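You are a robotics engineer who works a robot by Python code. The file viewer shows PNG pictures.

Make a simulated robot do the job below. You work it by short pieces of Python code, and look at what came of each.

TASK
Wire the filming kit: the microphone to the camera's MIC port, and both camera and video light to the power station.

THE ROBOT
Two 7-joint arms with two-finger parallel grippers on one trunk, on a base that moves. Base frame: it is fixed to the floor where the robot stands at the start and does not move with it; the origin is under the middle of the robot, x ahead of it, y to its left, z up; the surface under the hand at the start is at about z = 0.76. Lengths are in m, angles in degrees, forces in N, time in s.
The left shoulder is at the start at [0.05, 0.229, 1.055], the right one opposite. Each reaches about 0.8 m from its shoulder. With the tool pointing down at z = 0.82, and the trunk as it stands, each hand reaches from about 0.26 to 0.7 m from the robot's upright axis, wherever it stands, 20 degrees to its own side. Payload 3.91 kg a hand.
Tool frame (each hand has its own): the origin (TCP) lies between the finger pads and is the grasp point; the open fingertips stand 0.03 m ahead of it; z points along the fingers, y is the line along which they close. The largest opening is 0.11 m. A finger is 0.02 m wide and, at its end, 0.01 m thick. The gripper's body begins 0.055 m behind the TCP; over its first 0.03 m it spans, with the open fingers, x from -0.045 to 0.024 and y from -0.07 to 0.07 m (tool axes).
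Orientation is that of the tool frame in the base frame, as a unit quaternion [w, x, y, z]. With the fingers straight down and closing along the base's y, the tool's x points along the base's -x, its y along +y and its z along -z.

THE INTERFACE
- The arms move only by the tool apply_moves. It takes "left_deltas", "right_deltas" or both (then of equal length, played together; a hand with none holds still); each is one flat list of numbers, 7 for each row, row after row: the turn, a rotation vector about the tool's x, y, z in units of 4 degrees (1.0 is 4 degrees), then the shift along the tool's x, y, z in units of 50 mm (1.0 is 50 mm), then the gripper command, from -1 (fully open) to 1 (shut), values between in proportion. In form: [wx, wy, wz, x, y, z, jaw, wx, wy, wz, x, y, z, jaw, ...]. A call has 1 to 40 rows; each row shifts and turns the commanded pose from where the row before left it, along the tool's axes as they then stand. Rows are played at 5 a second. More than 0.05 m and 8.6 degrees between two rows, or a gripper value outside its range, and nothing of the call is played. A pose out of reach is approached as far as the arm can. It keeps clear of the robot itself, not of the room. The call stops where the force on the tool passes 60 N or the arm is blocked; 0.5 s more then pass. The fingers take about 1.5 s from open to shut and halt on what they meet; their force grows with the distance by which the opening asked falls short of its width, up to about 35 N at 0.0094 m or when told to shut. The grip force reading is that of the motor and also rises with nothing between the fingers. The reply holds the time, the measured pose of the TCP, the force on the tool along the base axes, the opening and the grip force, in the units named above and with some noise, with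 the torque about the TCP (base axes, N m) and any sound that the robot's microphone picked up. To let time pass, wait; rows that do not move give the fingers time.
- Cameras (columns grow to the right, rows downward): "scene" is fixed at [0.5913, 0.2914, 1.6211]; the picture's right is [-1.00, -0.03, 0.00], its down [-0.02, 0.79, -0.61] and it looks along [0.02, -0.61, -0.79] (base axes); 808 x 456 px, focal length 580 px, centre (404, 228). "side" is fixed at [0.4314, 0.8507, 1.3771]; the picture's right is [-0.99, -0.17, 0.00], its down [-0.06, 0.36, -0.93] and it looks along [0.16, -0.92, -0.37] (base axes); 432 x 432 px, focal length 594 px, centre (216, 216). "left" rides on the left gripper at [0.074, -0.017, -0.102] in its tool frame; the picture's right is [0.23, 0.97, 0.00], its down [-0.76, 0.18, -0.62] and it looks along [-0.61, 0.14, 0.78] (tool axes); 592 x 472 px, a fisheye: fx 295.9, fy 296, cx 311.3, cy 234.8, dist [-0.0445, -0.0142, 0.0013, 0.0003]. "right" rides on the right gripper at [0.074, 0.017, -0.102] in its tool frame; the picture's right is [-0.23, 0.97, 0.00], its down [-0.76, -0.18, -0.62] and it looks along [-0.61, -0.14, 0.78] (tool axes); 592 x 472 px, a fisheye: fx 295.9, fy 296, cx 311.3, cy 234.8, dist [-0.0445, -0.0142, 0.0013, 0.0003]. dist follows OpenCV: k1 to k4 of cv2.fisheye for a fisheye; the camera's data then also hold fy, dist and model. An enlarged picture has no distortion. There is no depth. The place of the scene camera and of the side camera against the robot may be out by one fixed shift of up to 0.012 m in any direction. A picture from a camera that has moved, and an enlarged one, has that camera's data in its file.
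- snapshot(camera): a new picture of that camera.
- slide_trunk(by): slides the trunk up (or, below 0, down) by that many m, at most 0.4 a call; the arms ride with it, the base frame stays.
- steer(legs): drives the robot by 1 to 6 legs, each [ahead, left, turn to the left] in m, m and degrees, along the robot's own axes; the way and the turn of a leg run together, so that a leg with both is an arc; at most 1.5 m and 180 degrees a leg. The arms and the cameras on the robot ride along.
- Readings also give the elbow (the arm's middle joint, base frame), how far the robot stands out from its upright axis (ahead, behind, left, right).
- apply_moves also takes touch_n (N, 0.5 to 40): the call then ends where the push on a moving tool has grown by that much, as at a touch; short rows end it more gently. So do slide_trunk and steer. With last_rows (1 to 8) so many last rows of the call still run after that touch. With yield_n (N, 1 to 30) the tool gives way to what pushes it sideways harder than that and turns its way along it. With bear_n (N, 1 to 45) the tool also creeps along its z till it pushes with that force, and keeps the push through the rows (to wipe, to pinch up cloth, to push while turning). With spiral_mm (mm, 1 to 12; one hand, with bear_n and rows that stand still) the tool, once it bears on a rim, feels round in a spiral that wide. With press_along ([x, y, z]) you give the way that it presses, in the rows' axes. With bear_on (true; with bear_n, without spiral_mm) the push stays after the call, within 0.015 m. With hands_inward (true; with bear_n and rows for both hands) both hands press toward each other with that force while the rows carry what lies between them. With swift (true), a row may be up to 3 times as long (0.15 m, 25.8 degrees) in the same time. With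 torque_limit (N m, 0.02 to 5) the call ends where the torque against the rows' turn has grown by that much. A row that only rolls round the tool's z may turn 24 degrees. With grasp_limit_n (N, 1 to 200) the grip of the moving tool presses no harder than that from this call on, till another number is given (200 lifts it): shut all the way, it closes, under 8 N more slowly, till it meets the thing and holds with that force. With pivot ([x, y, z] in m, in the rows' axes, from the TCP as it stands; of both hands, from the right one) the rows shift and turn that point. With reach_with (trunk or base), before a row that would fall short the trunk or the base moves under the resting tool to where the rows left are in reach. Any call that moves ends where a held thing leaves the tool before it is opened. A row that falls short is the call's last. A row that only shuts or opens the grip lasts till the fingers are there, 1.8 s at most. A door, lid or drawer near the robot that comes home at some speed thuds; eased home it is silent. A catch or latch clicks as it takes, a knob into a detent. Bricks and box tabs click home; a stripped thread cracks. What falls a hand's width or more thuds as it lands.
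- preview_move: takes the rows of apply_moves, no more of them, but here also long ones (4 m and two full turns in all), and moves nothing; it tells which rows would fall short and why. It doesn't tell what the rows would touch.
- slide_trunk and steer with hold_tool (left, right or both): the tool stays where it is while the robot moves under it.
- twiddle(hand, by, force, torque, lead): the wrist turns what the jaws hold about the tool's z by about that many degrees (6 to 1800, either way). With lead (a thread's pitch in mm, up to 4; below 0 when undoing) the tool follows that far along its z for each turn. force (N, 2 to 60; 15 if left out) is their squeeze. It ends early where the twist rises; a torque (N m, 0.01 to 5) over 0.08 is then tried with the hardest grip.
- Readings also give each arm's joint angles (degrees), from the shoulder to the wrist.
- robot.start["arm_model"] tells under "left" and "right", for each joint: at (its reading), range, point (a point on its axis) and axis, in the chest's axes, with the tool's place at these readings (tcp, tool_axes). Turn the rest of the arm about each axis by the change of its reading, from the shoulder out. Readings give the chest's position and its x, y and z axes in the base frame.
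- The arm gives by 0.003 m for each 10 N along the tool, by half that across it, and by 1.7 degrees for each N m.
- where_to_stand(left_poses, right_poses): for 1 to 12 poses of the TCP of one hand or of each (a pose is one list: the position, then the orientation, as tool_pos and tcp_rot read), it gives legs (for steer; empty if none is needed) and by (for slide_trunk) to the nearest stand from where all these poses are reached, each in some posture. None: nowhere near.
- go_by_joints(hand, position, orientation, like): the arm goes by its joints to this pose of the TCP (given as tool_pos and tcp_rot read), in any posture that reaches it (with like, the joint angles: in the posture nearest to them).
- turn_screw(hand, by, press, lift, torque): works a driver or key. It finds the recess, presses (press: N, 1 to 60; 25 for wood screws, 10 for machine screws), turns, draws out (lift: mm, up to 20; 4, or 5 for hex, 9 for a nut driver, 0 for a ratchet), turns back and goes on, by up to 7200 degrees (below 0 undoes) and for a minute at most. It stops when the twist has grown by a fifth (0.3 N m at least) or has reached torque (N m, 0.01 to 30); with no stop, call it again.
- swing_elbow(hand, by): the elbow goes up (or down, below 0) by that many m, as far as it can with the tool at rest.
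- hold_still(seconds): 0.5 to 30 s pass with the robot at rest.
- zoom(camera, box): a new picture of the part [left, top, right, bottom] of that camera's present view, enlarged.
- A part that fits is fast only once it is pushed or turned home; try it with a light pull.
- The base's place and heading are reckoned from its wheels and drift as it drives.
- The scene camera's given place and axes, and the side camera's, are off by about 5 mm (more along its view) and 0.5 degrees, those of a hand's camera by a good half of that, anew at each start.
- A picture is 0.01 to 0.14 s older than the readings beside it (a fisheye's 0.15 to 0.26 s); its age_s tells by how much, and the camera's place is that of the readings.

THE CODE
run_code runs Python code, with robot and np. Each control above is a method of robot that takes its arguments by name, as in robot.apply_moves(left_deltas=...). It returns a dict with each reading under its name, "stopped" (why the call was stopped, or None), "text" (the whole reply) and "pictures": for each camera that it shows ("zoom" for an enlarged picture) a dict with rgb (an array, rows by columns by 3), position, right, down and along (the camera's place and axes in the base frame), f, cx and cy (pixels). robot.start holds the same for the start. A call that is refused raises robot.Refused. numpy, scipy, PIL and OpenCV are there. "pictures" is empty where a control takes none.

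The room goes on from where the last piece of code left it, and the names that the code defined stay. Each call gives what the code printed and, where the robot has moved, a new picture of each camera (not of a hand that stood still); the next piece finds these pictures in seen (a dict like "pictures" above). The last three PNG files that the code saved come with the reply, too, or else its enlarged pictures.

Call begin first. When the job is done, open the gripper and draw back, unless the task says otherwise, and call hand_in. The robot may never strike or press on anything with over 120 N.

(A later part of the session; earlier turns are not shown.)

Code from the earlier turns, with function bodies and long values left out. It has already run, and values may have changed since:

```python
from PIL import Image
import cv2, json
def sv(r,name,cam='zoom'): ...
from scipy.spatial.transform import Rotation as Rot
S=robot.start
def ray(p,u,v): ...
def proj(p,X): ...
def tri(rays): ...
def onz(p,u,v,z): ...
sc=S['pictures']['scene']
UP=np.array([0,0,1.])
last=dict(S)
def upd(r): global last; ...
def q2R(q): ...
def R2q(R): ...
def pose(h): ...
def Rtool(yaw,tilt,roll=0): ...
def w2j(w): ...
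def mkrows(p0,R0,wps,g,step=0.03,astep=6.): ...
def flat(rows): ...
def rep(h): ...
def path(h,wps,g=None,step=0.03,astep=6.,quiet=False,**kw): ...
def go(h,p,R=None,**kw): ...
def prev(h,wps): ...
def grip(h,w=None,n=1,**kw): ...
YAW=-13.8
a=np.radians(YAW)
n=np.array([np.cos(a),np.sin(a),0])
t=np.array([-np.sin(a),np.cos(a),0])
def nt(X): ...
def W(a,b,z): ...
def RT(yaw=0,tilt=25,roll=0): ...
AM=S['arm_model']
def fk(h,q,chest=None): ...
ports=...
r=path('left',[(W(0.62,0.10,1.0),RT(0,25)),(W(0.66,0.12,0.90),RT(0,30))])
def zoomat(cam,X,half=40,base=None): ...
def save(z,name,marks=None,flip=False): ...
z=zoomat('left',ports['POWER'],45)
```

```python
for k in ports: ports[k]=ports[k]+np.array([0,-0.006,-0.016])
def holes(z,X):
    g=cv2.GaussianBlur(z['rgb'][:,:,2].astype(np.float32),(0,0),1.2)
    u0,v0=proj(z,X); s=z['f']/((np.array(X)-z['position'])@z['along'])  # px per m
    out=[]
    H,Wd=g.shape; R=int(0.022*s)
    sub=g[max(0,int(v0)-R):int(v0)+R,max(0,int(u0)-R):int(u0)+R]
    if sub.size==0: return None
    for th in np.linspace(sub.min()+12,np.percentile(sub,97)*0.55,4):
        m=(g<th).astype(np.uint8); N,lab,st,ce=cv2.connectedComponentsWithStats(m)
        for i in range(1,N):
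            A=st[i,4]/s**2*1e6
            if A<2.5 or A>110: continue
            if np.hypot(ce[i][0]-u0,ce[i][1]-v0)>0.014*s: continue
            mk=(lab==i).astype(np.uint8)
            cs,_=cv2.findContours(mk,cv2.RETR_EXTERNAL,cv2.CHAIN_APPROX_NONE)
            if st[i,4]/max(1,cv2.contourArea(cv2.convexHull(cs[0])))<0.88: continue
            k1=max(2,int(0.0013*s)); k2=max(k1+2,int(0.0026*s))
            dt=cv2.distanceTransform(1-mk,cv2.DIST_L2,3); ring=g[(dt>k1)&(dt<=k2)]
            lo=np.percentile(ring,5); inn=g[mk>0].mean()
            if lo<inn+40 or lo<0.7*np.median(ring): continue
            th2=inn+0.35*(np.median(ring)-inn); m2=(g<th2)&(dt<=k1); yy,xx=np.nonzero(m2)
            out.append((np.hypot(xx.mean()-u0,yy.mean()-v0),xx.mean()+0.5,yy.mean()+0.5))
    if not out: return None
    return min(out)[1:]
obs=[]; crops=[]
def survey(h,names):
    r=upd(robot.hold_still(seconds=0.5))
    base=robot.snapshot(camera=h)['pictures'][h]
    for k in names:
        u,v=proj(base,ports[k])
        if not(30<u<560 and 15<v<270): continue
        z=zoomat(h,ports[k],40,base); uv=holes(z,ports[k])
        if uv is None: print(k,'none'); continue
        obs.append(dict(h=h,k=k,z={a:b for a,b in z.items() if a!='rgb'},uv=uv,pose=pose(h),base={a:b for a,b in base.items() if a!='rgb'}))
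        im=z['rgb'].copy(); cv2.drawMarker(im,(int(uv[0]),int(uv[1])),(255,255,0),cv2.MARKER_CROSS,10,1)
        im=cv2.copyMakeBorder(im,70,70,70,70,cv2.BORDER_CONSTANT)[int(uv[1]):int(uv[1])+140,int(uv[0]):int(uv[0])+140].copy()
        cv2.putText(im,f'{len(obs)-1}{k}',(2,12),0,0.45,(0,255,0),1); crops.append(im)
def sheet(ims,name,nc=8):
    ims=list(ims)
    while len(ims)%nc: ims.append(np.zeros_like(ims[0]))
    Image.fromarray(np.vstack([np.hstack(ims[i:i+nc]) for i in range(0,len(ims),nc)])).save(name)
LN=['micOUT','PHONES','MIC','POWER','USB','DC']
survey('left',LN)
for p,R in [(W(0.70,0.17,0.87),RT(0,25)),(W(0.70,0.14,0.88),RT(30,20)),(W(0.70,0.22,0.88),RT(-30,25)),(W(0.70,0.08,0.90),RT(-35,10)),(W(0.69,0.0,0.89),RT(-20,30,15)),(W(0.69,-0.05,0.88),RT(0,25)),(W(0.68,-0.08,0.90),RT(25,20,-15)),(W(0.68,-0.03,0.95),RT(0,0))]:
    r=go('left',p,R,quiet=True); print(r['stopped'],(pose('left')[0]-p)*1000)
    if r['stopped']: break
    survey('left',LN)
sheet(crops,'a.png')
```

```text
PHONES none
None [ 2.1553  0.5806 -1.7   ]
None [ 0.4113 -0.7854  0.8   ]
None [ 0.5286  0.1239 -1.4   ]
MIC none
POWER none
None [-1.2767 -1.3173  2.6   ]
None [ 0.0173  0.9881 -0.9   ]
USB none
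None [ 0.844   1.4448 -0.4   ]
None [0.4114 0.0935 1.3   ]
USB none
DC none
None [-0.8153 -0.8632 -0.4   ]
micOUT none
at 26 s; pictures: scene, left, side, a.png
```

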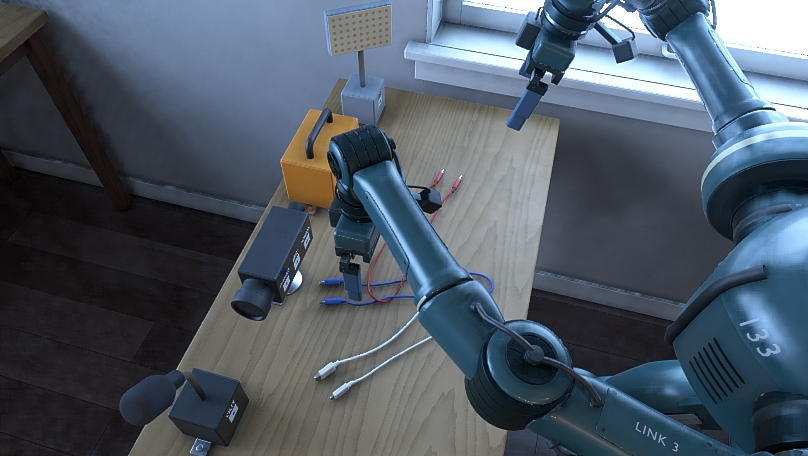

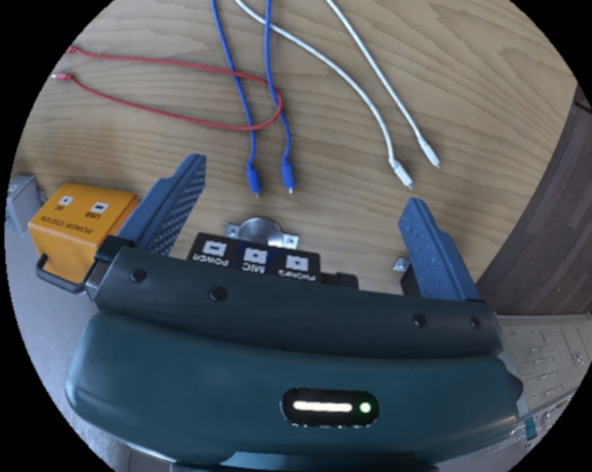

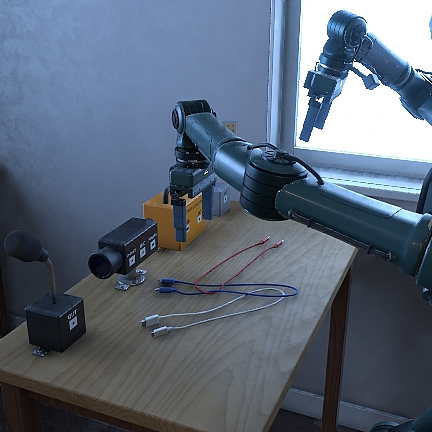

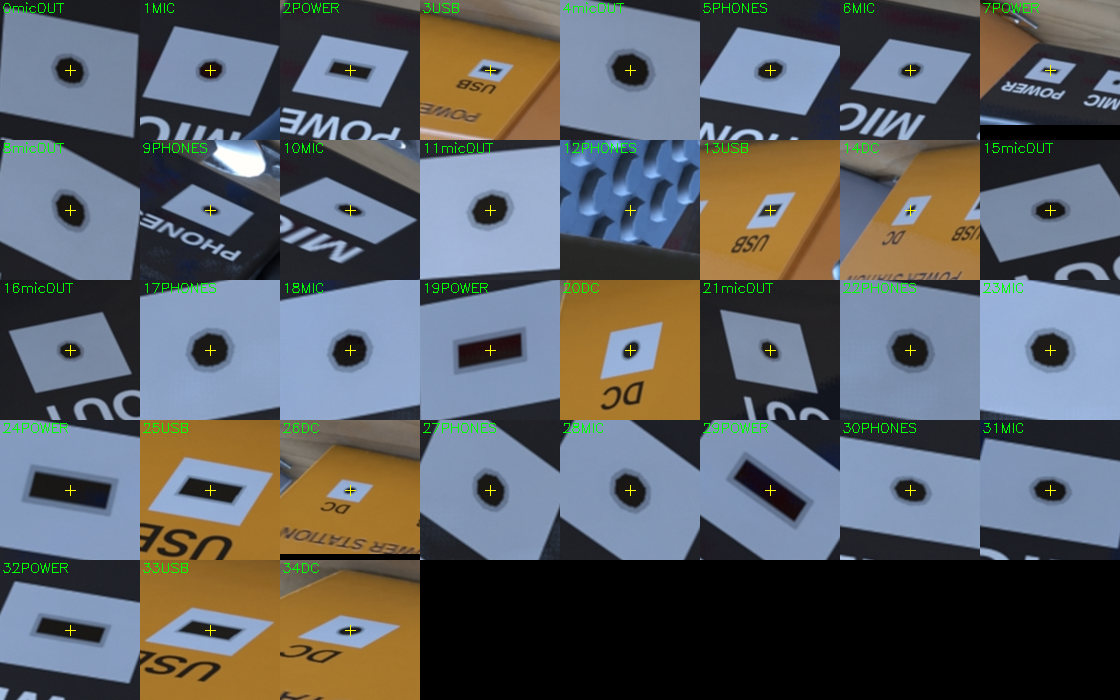

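```python
obs[12]['bad']=True
from scipy.optimize import least_squares
CAL={'left':np.zeros(6),'right':np.zeros(6)}
def cray(o,cal):
    p,d=ray(o['z'],*o['uv']); R=o['pose'][1]
    return p+R@cal[:3],R@Rot.from_rotvec(cal[3:]).as_matrix()@R.T@d
def bundle(hs,verbose=True):
    O=[o for o in obs if not o.get('bad') and o['h'] in hs]; ks=sorted({o['k'] for o in O})
    def res(x):
        out=[]
        for o in O:
            i=hs.index(o['h']); p,d=cray(o,x[6*i:6*i+6]); X=x[6*len(hs)+3*ks.index(o['k']):][:3]
            out+=list(np.cross(X-p,d)/0.0004)
        for i in range(len(hs)): out+=list(x[6*i:6*i+3]/0.003)+list(x[6*i+3:6*i+6]/0.006)
        return np.array(out)
    x0=np.concatenate([np.zeros(6*len(hs))]+[ports[k] for k in ks]); s=least_squares(res,x0,loss='soft_l1',x_scale=0.001)
    sd=np.sqrt(np.diag(np.linalg.inv(s.jac.T@s.jac)))
    print('res mm',np.round(np.linalg.norm(res(s.x)[:3*len(O)].reshape(-1,3),axis=1)*0.4,1))
    for i,h in enumerate(hs): print(h,s.x[6*i:6*i+3]*1000,np.degrees(s.x[6*i+3:6*i+6]),'sd',sd[6*i:6*i+3]*1000)
    P={k:s.x[6*len(hs)+3*j:][:3] for j,k in enumerate(ks)}
    for j,k in enumerate(ks): print(k,nt(P[k]),sd[6*len(hs)+3*j:][:3]*1000)
    return {h:s.x[6*i:6*i+6] for i,h in enumerate(hs)},P
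cl,PL=bundle(['left'])
ports.update(PL)
r=go('left',W(0.55,0.27,1.0),RT(0,25))
prev('right',[(W(0.62,-0.26,1.0),RT(0,25)),(W(0.68,-0.28,0.89),RT(0,25))])
r=path('right',[(W(0.62,-0.26,1.0),RT(0,25)),(W(0.68,-0.28,0.89),RT(0,25))]); print(nt(last['right_elbow']))
```

```text
res mm [0.7 1.1 1.2 1.  0.5 0.6 0.9 0.8 0.5 0.6 0.5 0.7 0.4 0.3 0.9 0.2 0.1 0.1 0.3 0.2 0.2 0.2 0.2 0.2 0.6 0.5 0.4 0.5 0.5 0.3 0.4 0.5 0.5 0.6]
left [ 1.7616  1.0503 -2.678 ] [-0.0493 -0.1252  0.212 ] sd [0.5269 0.6627 0.7064]
DC [ 0.8149 -0.3419  0.8035] [0.7372 1.5331 0.855 ]
MIC [ 0.814  -0.0561  0.8339] [0.5415 0.5054 0.6715]
PHONES [ 0.8141 -0.0121  0.8342] [0.565  0.4585 0.6569]
POWER [ 0.8138 -0.1     0.834 ] [0.5375 0.5544 0.6766]
USB [ 0.8149 -0.272   0.8033] [0.6936 1.155  0.826 ]
micOUT [0.8143 0.1935 0.8024] [0.7924 0.4736 0.7482]
left t 28.4 p [0.6006 0.133  0.9982] F [0.2, 0.4, 0.3] T [-0.04, 0.01, -0.02] w 0.1098 gf 0.1 q [107.1, 65.8, -85.6, 121.1, -94.4, 89.0, -125.3] elb [0.4067, 0.4204, 1.0981] stop None
   err mm [ 2.0721  1.9871 -1.8   ] deg 0.45
every row is in reach
right t 30.8 p [ 0.5935 -0.4352  0.8915] F [-0.6, 1.2, 0.1] T [0.0, 0.0, 0.0] w 0.1099 gf 0.0 q [-58.3, 134.2, 47.0, 95.0, -88.1, 51.7, -133.1] elb [0.2498, -0.5126, 1.1576] stop None
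   err mm [-0.0819 -1.0797  1.5   ] deg 0.17
[ 0.3649 -0.4382  1.1576]
at 31 s; pictures: scene, right, left, side
```

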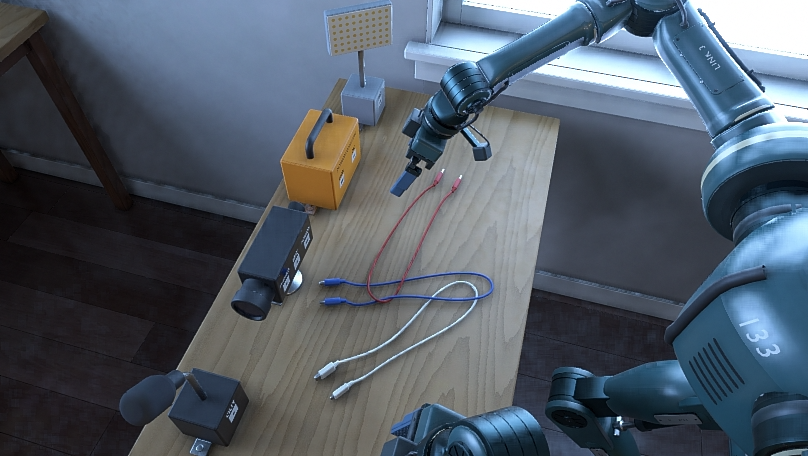

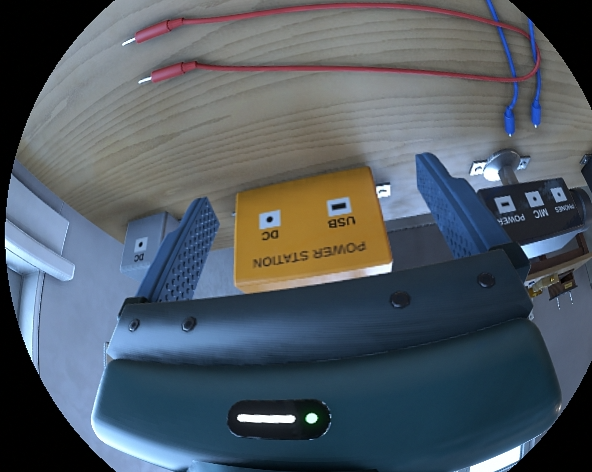

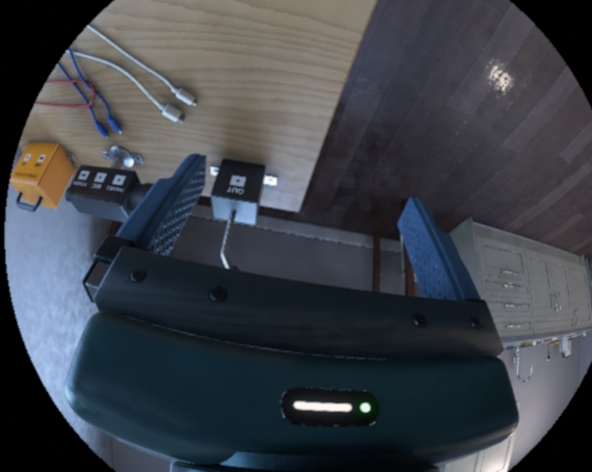

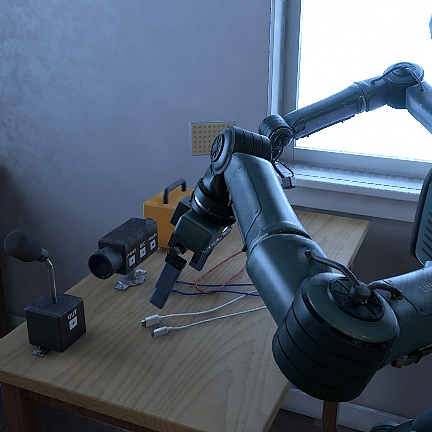

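```python
ports['lightDC']=W(0.815,-0.508,0.803)
crops=[]
RN=['PHONES','MIC','POWER','USB','DC','lightDC']
survey('right',RN)
for p,R in [(W(0.71,-0.31,0.87),RT(0,25)),(W(0.70,-0.40,0.88),RT(-30,25)),(W(0.70,-0.45,0.88),RT(-12,25,-12)),(W(0.70,-0.33,0.90),RT(-30,10)),(W(0.69,-0.25,0.89),RT(20,30,15)),(W(0.69,-0.15,0.89),RT(30,20)),(W(0.69,-0.09,0.89),RT(5,25)),(W(0.69,-0.20,0.95),RT(0,3))]:
    r=go('right',p,R,quiet=True); print(r['stopped'],(pose('right')[0]-p)*1000,nt(last['right_elbow']))
    if r['stopped']: break
    survey('right',RN)
sheet(crops,'a.png')
```

```text
None [-1.06    1.5104 -0.9   ] [ 0.3765 -0.4345  1.1476]
None [-0.8806 -0.3729 -0.1   ] [ 0.3582 -0.4458  1.1564]
None [ 0.6461 -1.0162 -0.5   ] [ 0.3538 -0.4568  1.1473]
None [ 0.022  -0.7523 -0.3   ] [ 0.3942 -0.4046  1.1593]
USB none
None [0.2507 1.6717 0.2   ] [ 0.3576 -0.4586  1.1258]
PHONES none
MIC none
DC none
None [-3.5026 -5.8418  2.9   ] [ 0.4128 -0.3802  1.1528]
None [-17.7146 -61.0098   1.8   ] [ 0.4126 -0.3836  1.1504]
None [  6.124   38.3149 -48.9   ] [ 0.4174 -0.3826  1.1529]
at 46 s; pictures: scene, right, side, a.png
```

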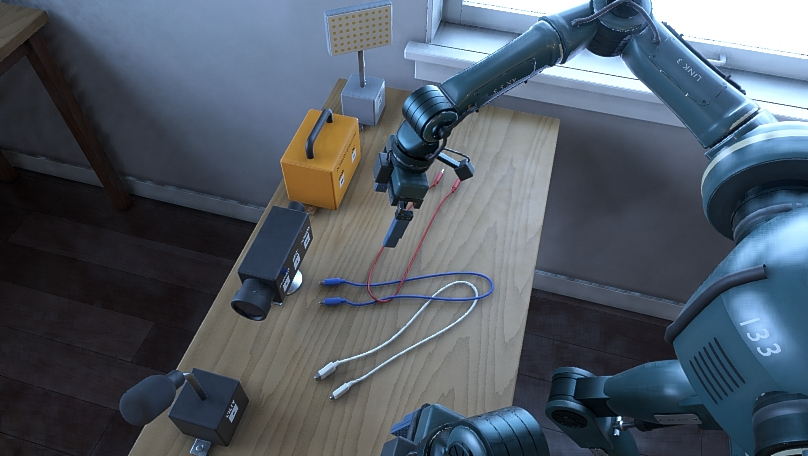

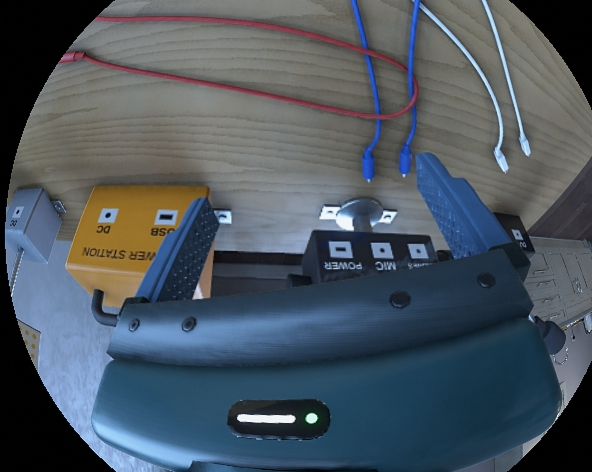

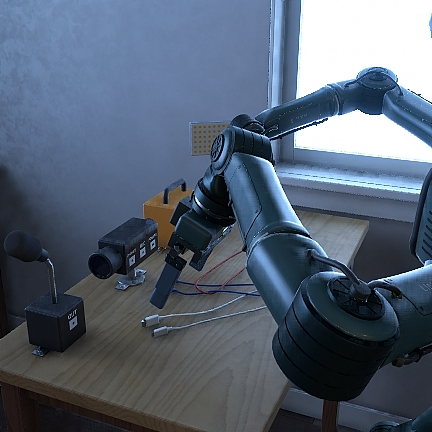

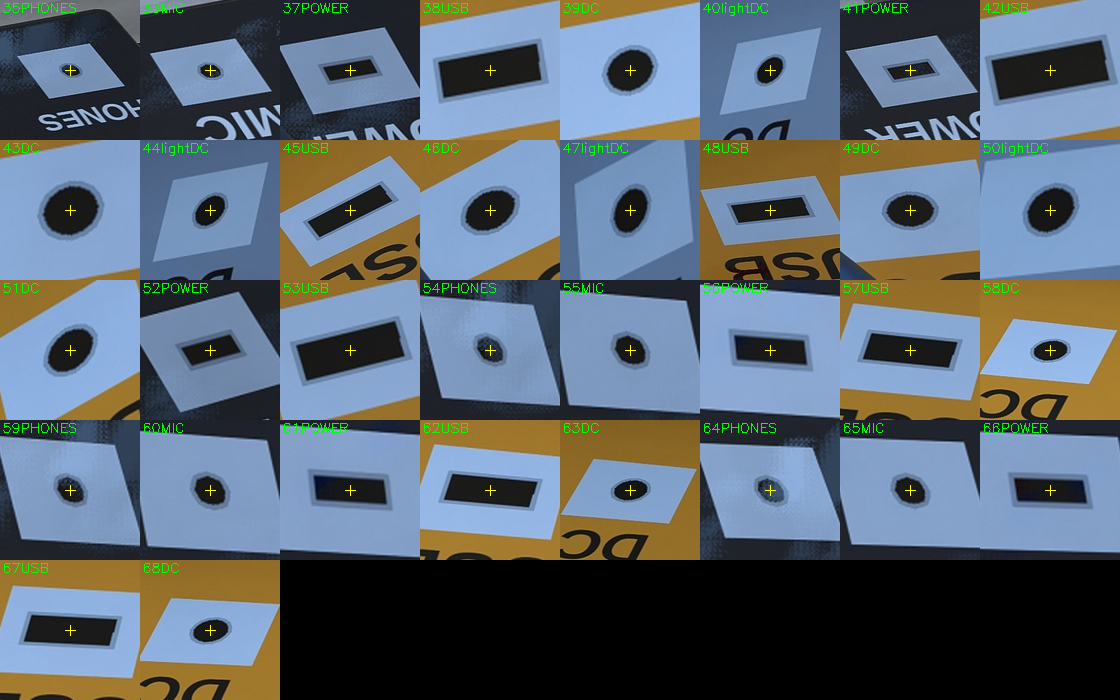

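```python
print(r['text'])
cb,PB=bundle(['left','right'])
cr,PR=bundle(['right'])
prev('right',[(W(0.69,-0.20,0.95),RT(0,20))])
```

```text
t: 45.0
left_tool_pos: [0.6008, 0.133, 0.9981]
left_tcp_rot: [0.217, 0.118, 0.969, -0.024]
left_wrist_force: [0.3, 0.6, 0.7]
left_torque: [0.0, -0.01, 0.01]
left_grip_width: 0.1098
left_gripper_force: 0.1
left_joint angles: [107.1, 65.6, -85.6, 121.0, -94.4, 89.1, -125.2]
left_elbow: [0.41, 0.4202, 1.0949]
right_tool_pos: [0.6285, -0.3205, 0.9011]
right_tcp_rot: [0.156, -0.083, 0.984, 0.024]
right_wrist_force: [0.2, 0.0, 0.5]
right_torque: [-0.01, 0.02, 0.0]
right_grip_width: 0.1099
right_gripper_force: 0.0
right_joint angles: [-66.1, 146.9, 59.0, 85.8, -74.4, 58.0, -156.2]
right_elbow: [0.3141, -0.4711, 1.1529]
right hand out of reach, approached as far as the arm can: row 2 (row 2: joint 1, 2 at its end (1 is at the shoulder); short by 0.011 m and 6.0 degrees)
right joints allow a turn about the tool's z of: [320.0, -10.0]
trunk travel left (down, up): [-0.271, 0.232]
robot x, y, heading: [0.1087, -0.0247, -13.6]
stands out: [0.616, 0.295, 0.566, 0.458]
chest position: [0.1081, -0.0258, 1.0521]
chest axes: [[0.9726, -0.2324, 0.0], [0.2324, 0.9726, -0.0001], [0.0, 0.0, 1.0]]
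res mm [0.6 0.8 0.7 1.1 0.7 0.9 1.1 1.3 0.5 0.5 0.5 0.8 0.6 0.2 0.9 0.1 0.  0.  0.1 0.6 0.3 0.2 0.3 0.1 0.6 0.8 0.3 0.3 0.4 0.3 0.5 0.6 0.8 1.1 1.1 1.1 1.3 1.8 1.7
 1.4 0.6 0.7 0.8 0.3 0.6 0.6 1.1 1.1 0.7 0.1 0.8 0.4 0.8 0.6 0.5 0.6 0.3 0.3 1.  0.8 0.6 0.1 0.3 0.1 0.2 0.5 1.2 1.1]
left [ 1.8784  0.9198 -2.6834] [-0.019 -0.201  0.089] sd [0.4782 0.6061 0.6009]
right [ 0.1066 -0.0832  0.2484] [ 0.2586 -0.0988 -0.4765] sd [0.8065 0.6199 0.7188]
DC [ 0.8158 -0.3419  0.8045] [0.5947 0.5271 0.63  ]
MIC [ 0.8141 -0.056   0.8342] [0.4161 0.4032 0.5734]
PHONES [ 0.8142 -0.012   0.8343] [0.4341 0.4016 0.5758]
POWER [ 0.8142 -0.1     0.8341] [0.4056 0.4009 0.5515]
USB [ 0.8152 -0.2714  0.8046] [0.5561 0.4398 0.5942]
lightDC [ 0.8175 -0.5185  0.8013] [1.2798 1.6005 1.1858]
micOUT [0.8142 0.1935 0.8024] [0.7871 0.4408 0.6669]
res mm [0.9 0.8 1.5 1.3 1.2 1.4 0.2 0.5 0.6 0.2 0.7 1.  1.5 0.6 0.  0.3 0.2 0.5 0.5 0.6 0.6 0.4 0.2 0.2 1.  1.  0.5 0.2 0.2 0.4 0.4 0.7 1.  1. ]
right [-1.9457 -1.1135 -2.0011] [ 0.0337  0.2359 -0.6738] sd [1.1835 0.9037 1.2685]
DC [ 0.8173 -0.3415  0.8058] [0.9109 0.8594 1.5927]
MIC [ 0.8104 -0.0578  0.8378] [3.6552 1.4062 1.8741]
PHONES [ 0.8086 -0.0158  0.8387] [4.4225 2.0937 2.1429]
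POWER [ 0.8131 -0.1001  0.836 ] [1.9523 0.9534 1.1231]
USB [ 0.8158 -0.2708  0.8063] [1.1085 0.9261 1.3353]
lightDC [ 0.8188 -0.5183  0.8023] [1.8278 1.9065 2.2953]
every row is in reach
at 46 s; pictures: scene, side
```

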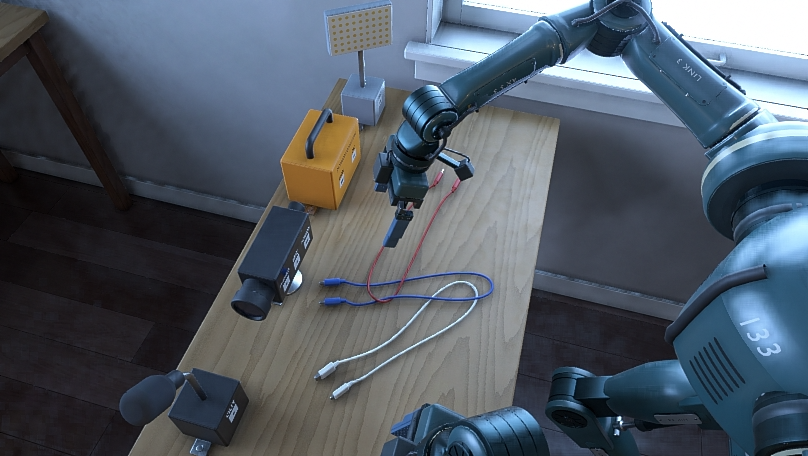

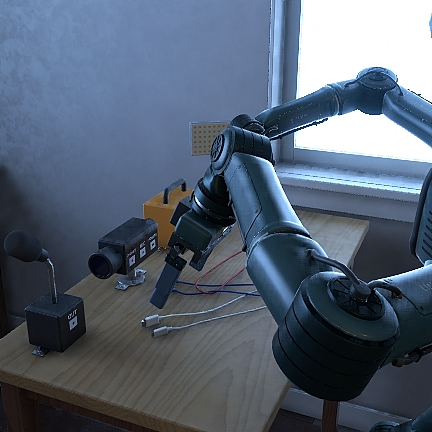

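```python
import time
CAL.update(cb); ports.update(PB)
def ik(h,p,R,q0,chest=None,wq=0.0):
    rg=np.array(AM[h]['range']); q0=np.clip(q0,rg[:,0]+1,rg[:,1]-1)
    def f(q):
        a,B,_=fk(h,q,chest); return np.concatenate([(a-p)*1000,Rot.from_matrix(R.T@B).as_rotvec()*200,(q-q0)*0.002+wq*((q-rg.mean(1))/(rg[:,1]-rg[:,0])*2)**5])
    s=least_squares(f,q0,bounds=(rg[:,0],rg[:,1]),max_nfev=40)
    return s.x,np.linalg.norm(s.fun[:6]),np.min(np.minimum(s.x-rg[:,0],rg[:,1]-s.x))
def postures(h,p,R,N=14,seed=0):
    rs=np.random.RandomState(seed); rg=np.array(AM[h]['range']); out=[]
    for i in range(N):
        q,e,m=ik(h,p,R,rs.uniform(rg[:,0],rg[:,1]),wq=1.0)
        if e<2 and all(np.abs(q-o[1]).max()>15 for o in out): out.append((m,q))
    out.sort(key=lambda x:-x[0])
    for m,q in out: print(round(m),np.round(q),'elbow',nt(fk(h,q)[2][3]))
    return out
t0=time.time()
for p,R in [(W(0.62,-0.25,0.98),RT(0,25)),(W(0.78,-0.5185,0.825),RT(0,30))]:
    print(nt(p)); postures('right',p,R)
print(time.time()-t0)
# wall and sill from two right-hand pictures
p0=S['pictures']['right']
print('table right edge',nt(onz(p0,140,89,0.76)),nt(onz(p0,160,220,0.76)))
for zs in (0.82,0.84,0.86): print('sill edge',zs,nt(onz(p0,120,100,zs)),nt(onz(p0,140,220,zs)))
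```

```text
[ 0.62 -0.25  0.98]
31 [ 105.   56.  -91.  108.  -98.   84. -128.] elbow [ 0.3455 -0.474   1.1021]
21 [ 88.  55. -68. 108.  75. -94.  50.] elbow [ 0.359  -0.4686  1.0522]
16 [  80.   52.  -59.  108. -109.   99. -131.] elbow [ 0.3657 -0.4619  1.0286]
14 [ -41.  133.   45.  108.  -82.   61. -128.] elbow [ 0.3187 -0.4458  1.2091]
[ 0.78   -0.5185  0.825 ]
26 [ 68.  35. -19.  28.  42. -69. -23.] elbow [ 0.4102 -0.3978  0.9726]
26 [ 79.  16.  73.  28. -46. -68. -47.] elbow [ 0.4513 -0.3297  0.9998]
26 [ 72.  20.  45.  28. -18. -72. -40.] elbow [ 0.4402 -0.3445  0.976 ]
26 [ 82.  15.  85.  28. 122.  65. 131.] elbow [ 0.454  -0.3274  1.0118]
12 [  89.   43. -110.   28.  -62.   50.  160.] elbow [ 0.4047 -0.4221  1.0396]
10 [ 83.  43. -88.  28. -81.  55. 162.] elbow [ 0.4014 -0.4243  1.0219]
2.330625057220459
table right edge [ 0.4296 -0.6134  0.76  ] [ 0.733  -0.6376  0.76  ]
sill edge 0.82 [ 0.4336 -0.6222  0.82  ] [ 0.6893 -0.6481  0.82  ]
sill edge 0.84 [ 0.431  -0.6072  0.84  ] [ 0.675  -0.6319  0.84  ]
sill edge 0.86 [ 0.4285 -0.5923  0.86  ] [ 0.6607 -0.6158  0.86  ]
at 46 s; pictures: none, as the robot has not moved
```

```python
def rep(h):
    p,R=pose(h)
    print(h,'t',last['t'],'nt',nt(p),'F',nt(last[h+'_wrist_force']).round(1),'T',last[h+'_torque'],'w',last[h+'_grip_width'],'gf',last[h+'_gripper_force'],'q',last[h+'_joint angles'],'elb',nt(last[h+'_elbow']).round(3),'stop',last['stopped'])
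    known=('t:','left_','right_','trunk travel','robot x','stands out','chest ','right joints allow','left joints allow')
    for l in last['text'].split('\n'):
        if not l.startswith(known): print('   >>',l)
r=go('right',W(0.58,-0.25,1.08),RT(0,25))
q0=np.array(last['right_joint angles']); p,R=pose('right')
q1,e,m=ik('right',p,R,np.array([105,56,-91,108,-98,84,-128.]),wq=1.0); print(q1,e,m)
for s in np.linspace(0,1,9):
    a_,_,pts=fk('right',q0+(q1-q0)*s); print(nt(a_),nt(pts[3]),nt(pts[5]))
```

```text
right t 47.6 nt [ 0.5778 -0.2497  1.0805] F [-0.4  0.  -1. ] T [-0.03, 0.0, 0.02] w 0.1099 gf 0.1 q [-34.3, 127.9, 58.6, 107.7, -74.4, 78.8, -130.6] elb [ 0.286 -0.465  1.212] stop None
   err mm [-2.0245  0.833   0.5   ] deg 0.15
[ 127.7676   56.0274  -98.3149  108.0589  -82.7299   90.0408 -128.0796] 0.001823067617971035 24.959234864497546
[ 0.579  -0.2502  1.0814] [ 0.2882 -0.4615  1.2133] [ 0.4983 -0.2503  1.2535]
[ 0.5575 -0.3541  1.1028] [ 0.219  -0.4931  1.2031] [ 0.4686 -0.3395  1.27  ]
[ 0.5289 -0.4238  1.0935] [ 0.1716 -0.5173  1.1641] [ 0.4375 -0.4144  1.2597]
[ 0.5164 -0.449   1.0632] [ 0.1568 -0.5326  1.1124] [ 0.4242 -0.4597  1.2289]
[ 0.5267 -0.4311  1.0338] [ 0.1752 -0.5382  1.0671] [ 0.4367 -0.467   1.1973]
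[ 0.5491 -0.3822  1.0222] [ 0.2176 -0.534   1.0453] [ 0.4661 -0.4371  1.184 ]
[ 0.5683 -0.3221  1.0304] [ 0.2673 -0.5208  1.0562] [ 0.4935 -0.3798  1.1952]
[ 0.5772 -0.272   1.0512] [ 0.3055 -0.5     1.0993] [ 0.5045 -0.3112  1.2223]
[ 0.5778 -0.2497  1.0805] [ 0.3163 -0.4733  1.1647] [ 0.4971 -0.2497  1.2525]
at 48 s; pictures: scene, right, side
```

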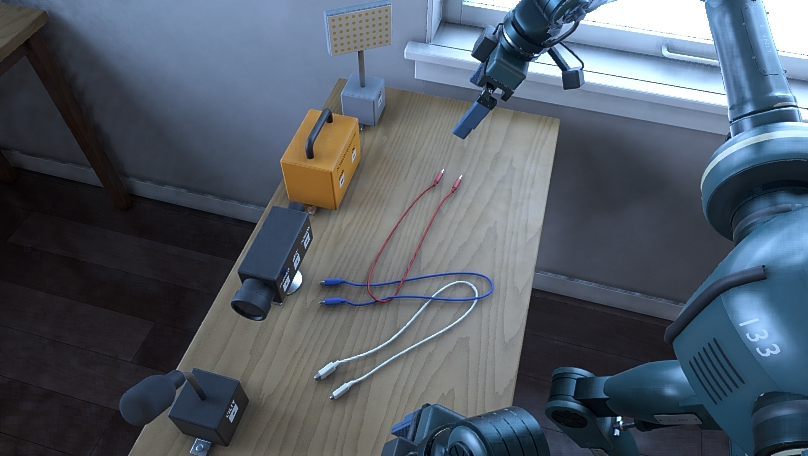

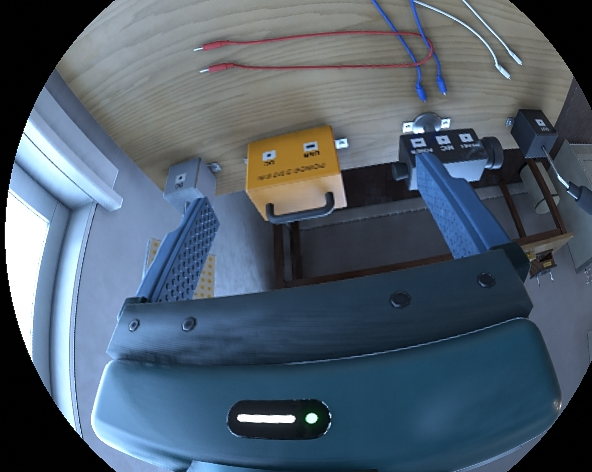

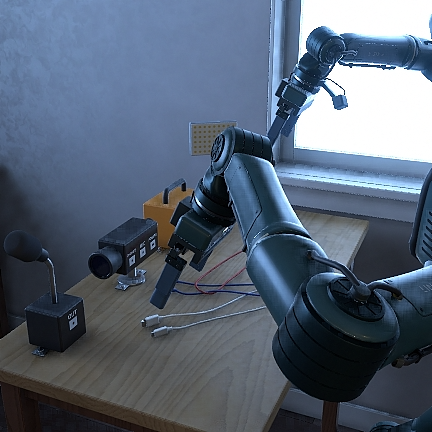

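```python
pr=seen['right']; pb=obs[35]['base']
X,e=tri([ray(pr,119,208),ray(pb,72,279),ray(p0,152,249)]); print('sill corner',nt(X),e)
# window sash lower corner
X,e=tri([ray(pr,47,208),ray(p0,78,243),ray(sc,462,22)]); print('sash',nt(X),e)
X,e=tri([ray(pr,47,208),ray(p0,78,243)]); print('sash',nt(X),e)
for uv in [(662,47),(727,58)]:
    o,d=ray(sc,*uv); print('handle if t=-0.70',nt(o+d*((-0.70-o@t)/(d@t))))
# wall-floor line
for uv in [(160,20),(160,5)]: print(nt(onz(p0,*uv,0.0)))
print(nt(onz(sc,560,300,0.0)),nt(onz(sc,740,350,0.0)),nt(onz(sc,200,205,0)))
```

```text
sill corner [ 0.7716 -0.6329  0.8458] [0.0121 0.0122 0.0193]
sash [ 0.694  -0.8036  0.8612] [0.0128 0.0268 0.0274]
sash [ 0.695  -0.8166  0.8694] [0.0158 0.0158]
handle if t=-0.70 [ 0.2666 -0.7     0.9092]
handle if t=-0.70 [ 0.1396 -0.7     0.9069]
[ 0.1802 -0.9613  0.    ]
[ 0.0971 -0.9617  0.    ]
[ 0.2756 -0.6378  0.    ] [-0.2705 -0.6063  0.    ] [ 1.5836 -0.6922  0.    ]
at 48 s; pictures: none, as the robot has not moved
```

```python
r=upd(robot.go_by_joints(hand='right',position=[float(x) for x in p],orientation=[float(x) for x in R2q(R)],like=[float(x) for x in q1])); rep('right')
prev('right',[(W(0.55,-0.08,0.93),RT(-90,0))])
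```

```text
right t 53.3 nt [ 0.577  -0.2501  1.0799] F [-0.1 -0.1  0. ] T [-0.01, -0.01, 0.01] w 0.1099 gf 0.0 q [123.6, 56.1, -93.3, 107.8, -84.5, 92.5, -127.9] elb [ 0.322 -0.472  1.154] stop None
every row is in reach
at 53 s; pictures: scene, side
```

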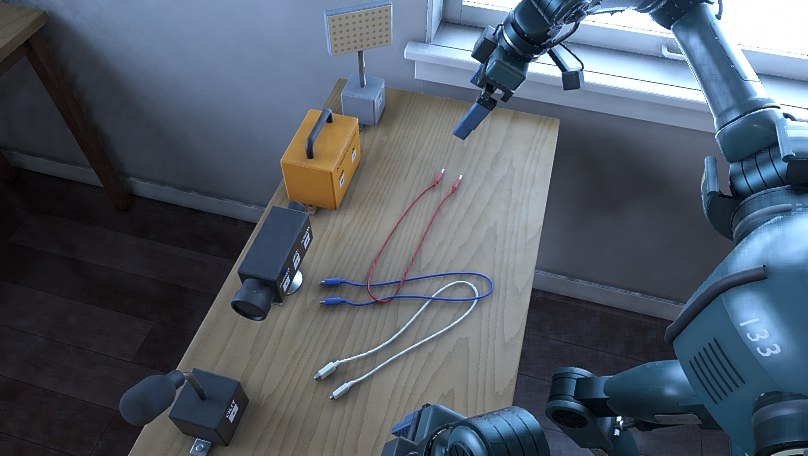

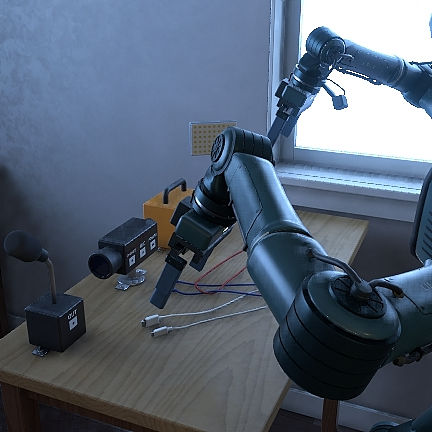

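```python
r=path('right',[(W(0.55,-0.2,0.93),RT(-60,5)),(W(0.52,-0.18,0.82),RT(-90,0))],g=w2j(0.02))
r=go('right',W(0.52,-0.18,0.80),RT(-90,0))
r=go('right',W(0.52,-0.18,0.775),RT(-90,0),step=0.001,touch_n=3)
r=upd(robot.hold_still(seconds=0.5)); rep('right')
z=zoomat('side',pose('right')[0]+[0,0,0.09],75); save(z,'a.png')
```

```text
right t 57.1 nt [ 0.5212 -0.1782  0.8181] F [-0.6 -0.   0.3] T [0.05, 0.0, 0.0] w 0.0199 gf 0.0 q [101.3, 46.3, -111.2, 114.9, -88.5, 74.9, -22.6] elb [ 0.388 -0.44   1.085] stop None
   err mm [ 1.5462  1.4416 -1.9   ] deg 0.31
right t 57.8 nt [ 0.5188 -0.1786  0.8006] F [-0.1  0.6 -0.1] T [-0.02, 0.01, -0.01] w 0.0199 gf 0.2 q [99.0, 46.0, -112.1, 114.1, -90.4, 73.4, -22.7] elb [ 0.392 -0.438  1.078] stop None
   err mm [-0.8538  1.6416  0.6   ] deg 0.26
right t 61.2 nt [ 0.5215 -0.1807  0.7907] F [-0.1 -0.3 -0.4] T [0.0, -0.04, -0.02] w 0.0199 gf 0.0 q [97.7, 45.9, -112.6, 113.2, -91.5, 72.4, -23.2] elb [ 0.391 -0.435  1.073] stop stopped in row 15 (right hand): the force on the tool changed by as much as was asked; the commanded pose now lies on the row's line, as far along as the tool got
   >> stopped in row 15 (right hand): the force on the tool changed by as much as was asked; the commanded pose now lies on the row's line, as far along as the tool got
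   err mm [ 1.2462 -1.0584 15.7   ] deg 0.36
right t 61.7 nt [ 0.5201 -0.1817  0.7898] F [-0.5  0.2  0.4] T [-0.03, -0.01, -0.01] w 0.0199 gf 0.0 q [97.7, 46.1, -112.6, 113.7, -92.1, 72.1, -22.8] elb [ 0.392 -0.439  1.072] stop None
at 62 s; pictures: scene, right, side, a.png
```

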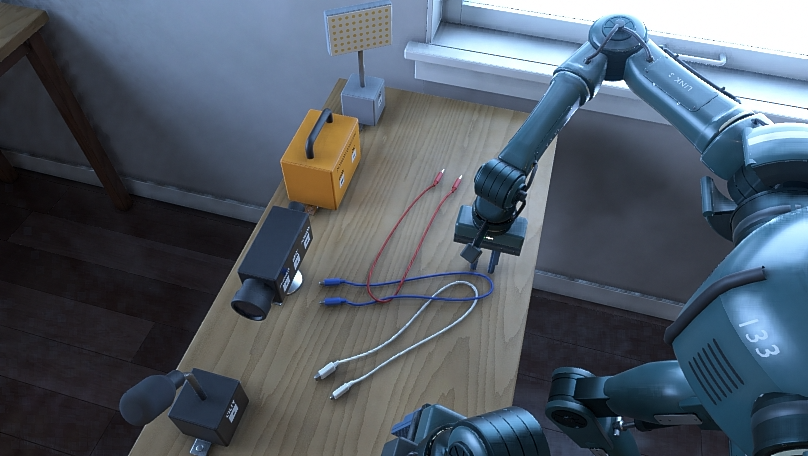

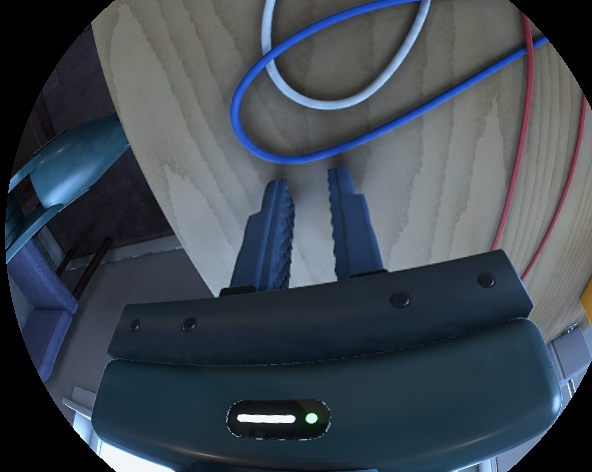

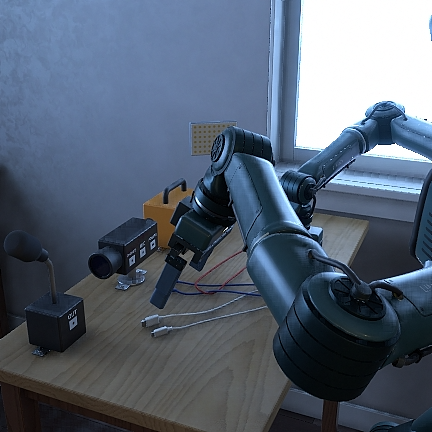

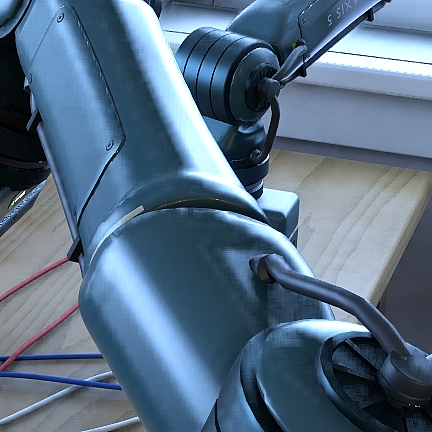

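```python
ZT=0.760
def calp(h,p,ps=None):
    R=(ps or pose(h))[1]; Q=R@Rot.from_rotvec(CAL[h][3:]).as_matrix()@R.T; p=dict(p)
    p['position']=p['position']+R@CAL[h][:3]
    for k in ('right','down','along'): p[k]=Q@p[k]
    p['pose']=pose(h); return p
def snap(h):
    p=robot.snapshot(camera=h)['pictures'][h]
    return calp(h,p) if h in CAL else p
def zoomat(cam,X,half=40,base=None):
    p=base if base is not None else snap(cam)
    u,v=proj(p,X) if len(X)==3 else X; H,Wd=p['rgb'].shape[:2]
    u=np.clip(u,half,Wd-half); v=np.clip(v,half,H-half)
    z=robot.zoom(camera=cam,box=[int(u-half),int(v-half),int(u+half),int(v+half)])['pictures']['zoom']
    return calp(cam,z) if cam in CAL else z
def still(s=0.5): return upd(robot.hold_still(seconds=s))
def fine(h,p,R,tol=0.0004,it=4,quiet=False):
    for i in range(it):
        still(); a,B=pose(h)
        if np.linalg.norm(a-p)<tol and Rot.from_matrix(B.T@R).magnitude()<0.005: break
        r=go(h,p,R,quiet=True,step=0.01)
        if r['stopped']: rep(h); return r
    else: still()
    if not quiet: rep(h); print('   fine err mm',nt(pose(h)[0]-p)*1000,'it',i)
pr=snap('right')
for uv in [(290,160),(255,150),(236,120),(245,85),(270,55),(272,75),(300,100)]: print(uv,nt(onz(pr,*uv,ZT+0.002)))
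r=go('right',W(0.52,-0.18,0.83),RT(-90,0))
r=go('right',W(0.485,-0.135,0.825),RT(-90,0)); fine('right',W(0.485,-0.135,0.825),RT(-90,0))
pr=snap('right'); z=zoomat('right',W(0.485,-0.135,ZT),70); save(z,'a.png',[W(0.485,-0.135,ZT)])
```

```text
(290, 160) [ 0.5149 -0.1604  0.762 ]
(255, 150) [ 0.5    -0.1512  0.762 ]
(236, 120) [ 0.4959 -0.1342  0.762 ]
(245, 85) [ 0.5048 -0.1192  0.762 ]
(270, 55) [ 0.519  -0.1088  0.762 ]
(272, 75) [ 0.5175 -0.1181  0.762 ]
(300, 100) [ 0.5264 -0.1326  0.762 ]
right t 63.1 nt [ 0.5207 -0.1808  0.8309] F [ 0.5  0.4 -0.3] T [0.02, 0.0, 0.04] w 0.0199 gf 0.1 q [101.7, 46.9, -109.4, 114.5, -86.9, 77.0, -23.7] elb [ 0.387 -0.44   1.089] stop None
   err mm [ 0.4462 -0.9584  0.9   ] deg 0.26
right t 64.0 nt [ 0.486  -0.1328  0.8239] F [0.1 0.7 0.3] T [0.0, 0.05, 0.0] w 0.0199 gf 0.0 q [100.2, 40.7, -108.5, 120.1, -88.9, 76.1, -11.7] elb [ 0.408 -0.414  1.089] stop None
   err mm [ 1.5019  1.8919 -1.1   ] deg 0.23
right t 68.5 nt [ 0.4857 -0.1349  0.8252] F [ 0.6  1.  -0.1] T [0.0, 0.0, 0.02] w 0.0199 gf 0.1 q [100.9, 40.9, -109.5, 120.3, -88.7, 75.4, -11.9] elb [ 0.406 -0.414  1.093] stop None
   fine err mm [0.7074 0.0624 0.2   ] it 3
at 69 s; pictures: scene, right, side, a.png
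```

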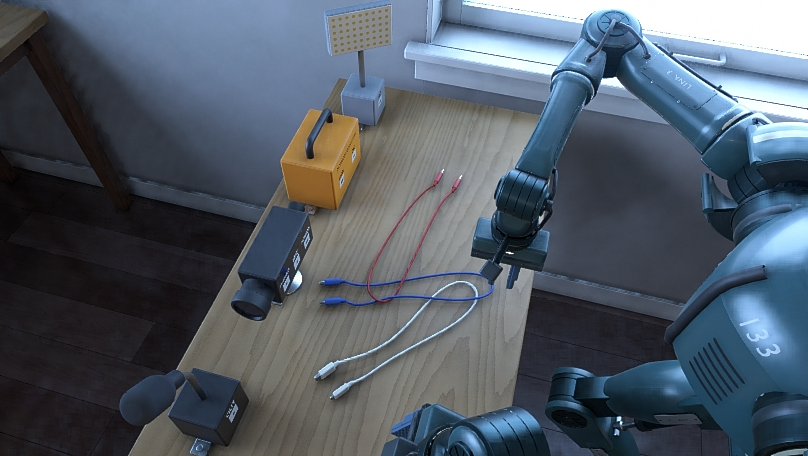

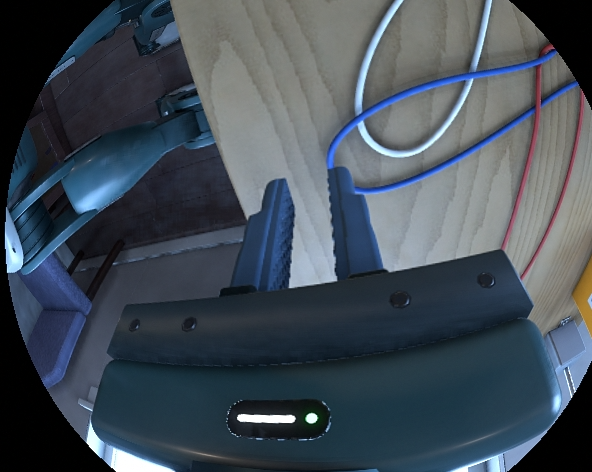

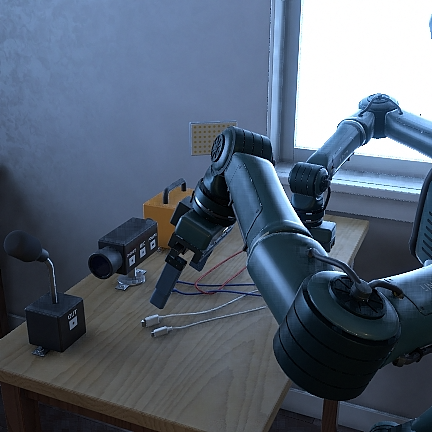

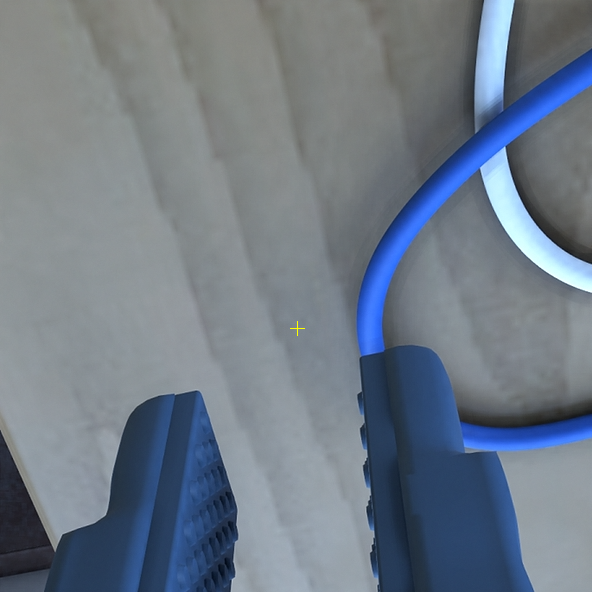

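```python
Rb=RT(-75,0)
r=go('right',W(0.4975,-0.143,0.81),Rb,g=w2j(0.018))
r=go('right',W(0.4975,-0.143,0.797),Rb,step=0.005); fine('right',W(0.4975,-0.143,0.797),Rb,tol=0.0008)
z=zoomat('right',W(0.4975,-0.143,ZT),70); save(z,'a.png')
r=go('right',W(0.4975,-0.143,0.7908),Rb,step=0.002,touch_n=4)
r=grip('right',None,grasp_limit_n=15)
r=go('right',W(0.4975,-0.143,0.83),Rb,step=0.01)
z=zoomat('right',pose('right')[0]+[0,0,-0.028],70); save(z,'b.png')
```

```text
right t 69.7 nt [ 0.4974 -0.1442  0.808 ] F [-0.3 -0.2 -0.7] T [-0.02, 0.01, 0.02] w 0.0179 gf 0.0 q [98.8, 41.7, -110.3, 118.1, -91.0, 74.1, -29.5] elb [ 0.409 -0.419  1.083] stop None
   err mm [-0.429  -1.1574 -2.    ] deg 0.31
right t 70.7 nt [ 0.499  -0.1436  0.7973] F [-0.7  0.1  0.6] T [0.02, -0.02, 0.0] w 0.0179 gf 0.1 q [97.4, 41.3, -111.0, 117.4, -92.5, 73.1, -29.3] elb [ 0.408 -0.415  1.074] stop None
   err mm [ 1.271  -0.9574  0.3   ] deg 0.15
right t 75.3 nt [ 0.4972 -0.1419  0.7968] F [-0.2  0.   0. ] T [-0.01, -0.03, -0.03] w 0.0179 gf 0.1 q [97.2, 41.0, -110.9, 117.3, -92.3, 73.3, -28.9] elb [ 0.41  -0.418  1.074] stop None
   fine err mm [-0.3007  1.1027 -0.2   ] it 3
right t 76.6 nt [ 0.497  -0.1442  0.7914] F [-0.3  1.1  0.2] T [0.01, 0.0, -0.02] w 0.0179 gf 0.1 q [96.5, 41.4, -111.1, 117.3, -93.3, 72.4, -29.1] elb [ 0.407 -0.42   1.07 ] stop None
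   err mm [-0.729  -1.0574  0.6   ] deg 0.47
right t 78.2 nt [ 0.4975 -0.1423  0.7915] F [-0.1  0.1  0.8] T [0.0, 0.0, 0.01] w 0.0036 gf 14.4 q [96.5, 41.1, -111.1, 117.2, -93.3, 72.5, -29.0] elb [ 0.406 -0.415  1.07 ] stop None
right t 79.5 nt [ 0.4959 -0.1433  0.8297] F [-0.2  0.8 -0.6] T [0.02, -0.01, 0.02] w 0.0036 gf 15.4 q [101.8, 42.1, -109.4, 118.6, -87.5, 75.6, -29.8] elb [ 0.399 -0.42   1.09 ] stop None
   err mm [-1.629   0.0426 -0.3   ] deg 0.26
at 80 s; pictures: scene, right, side, a.png, b.png
```

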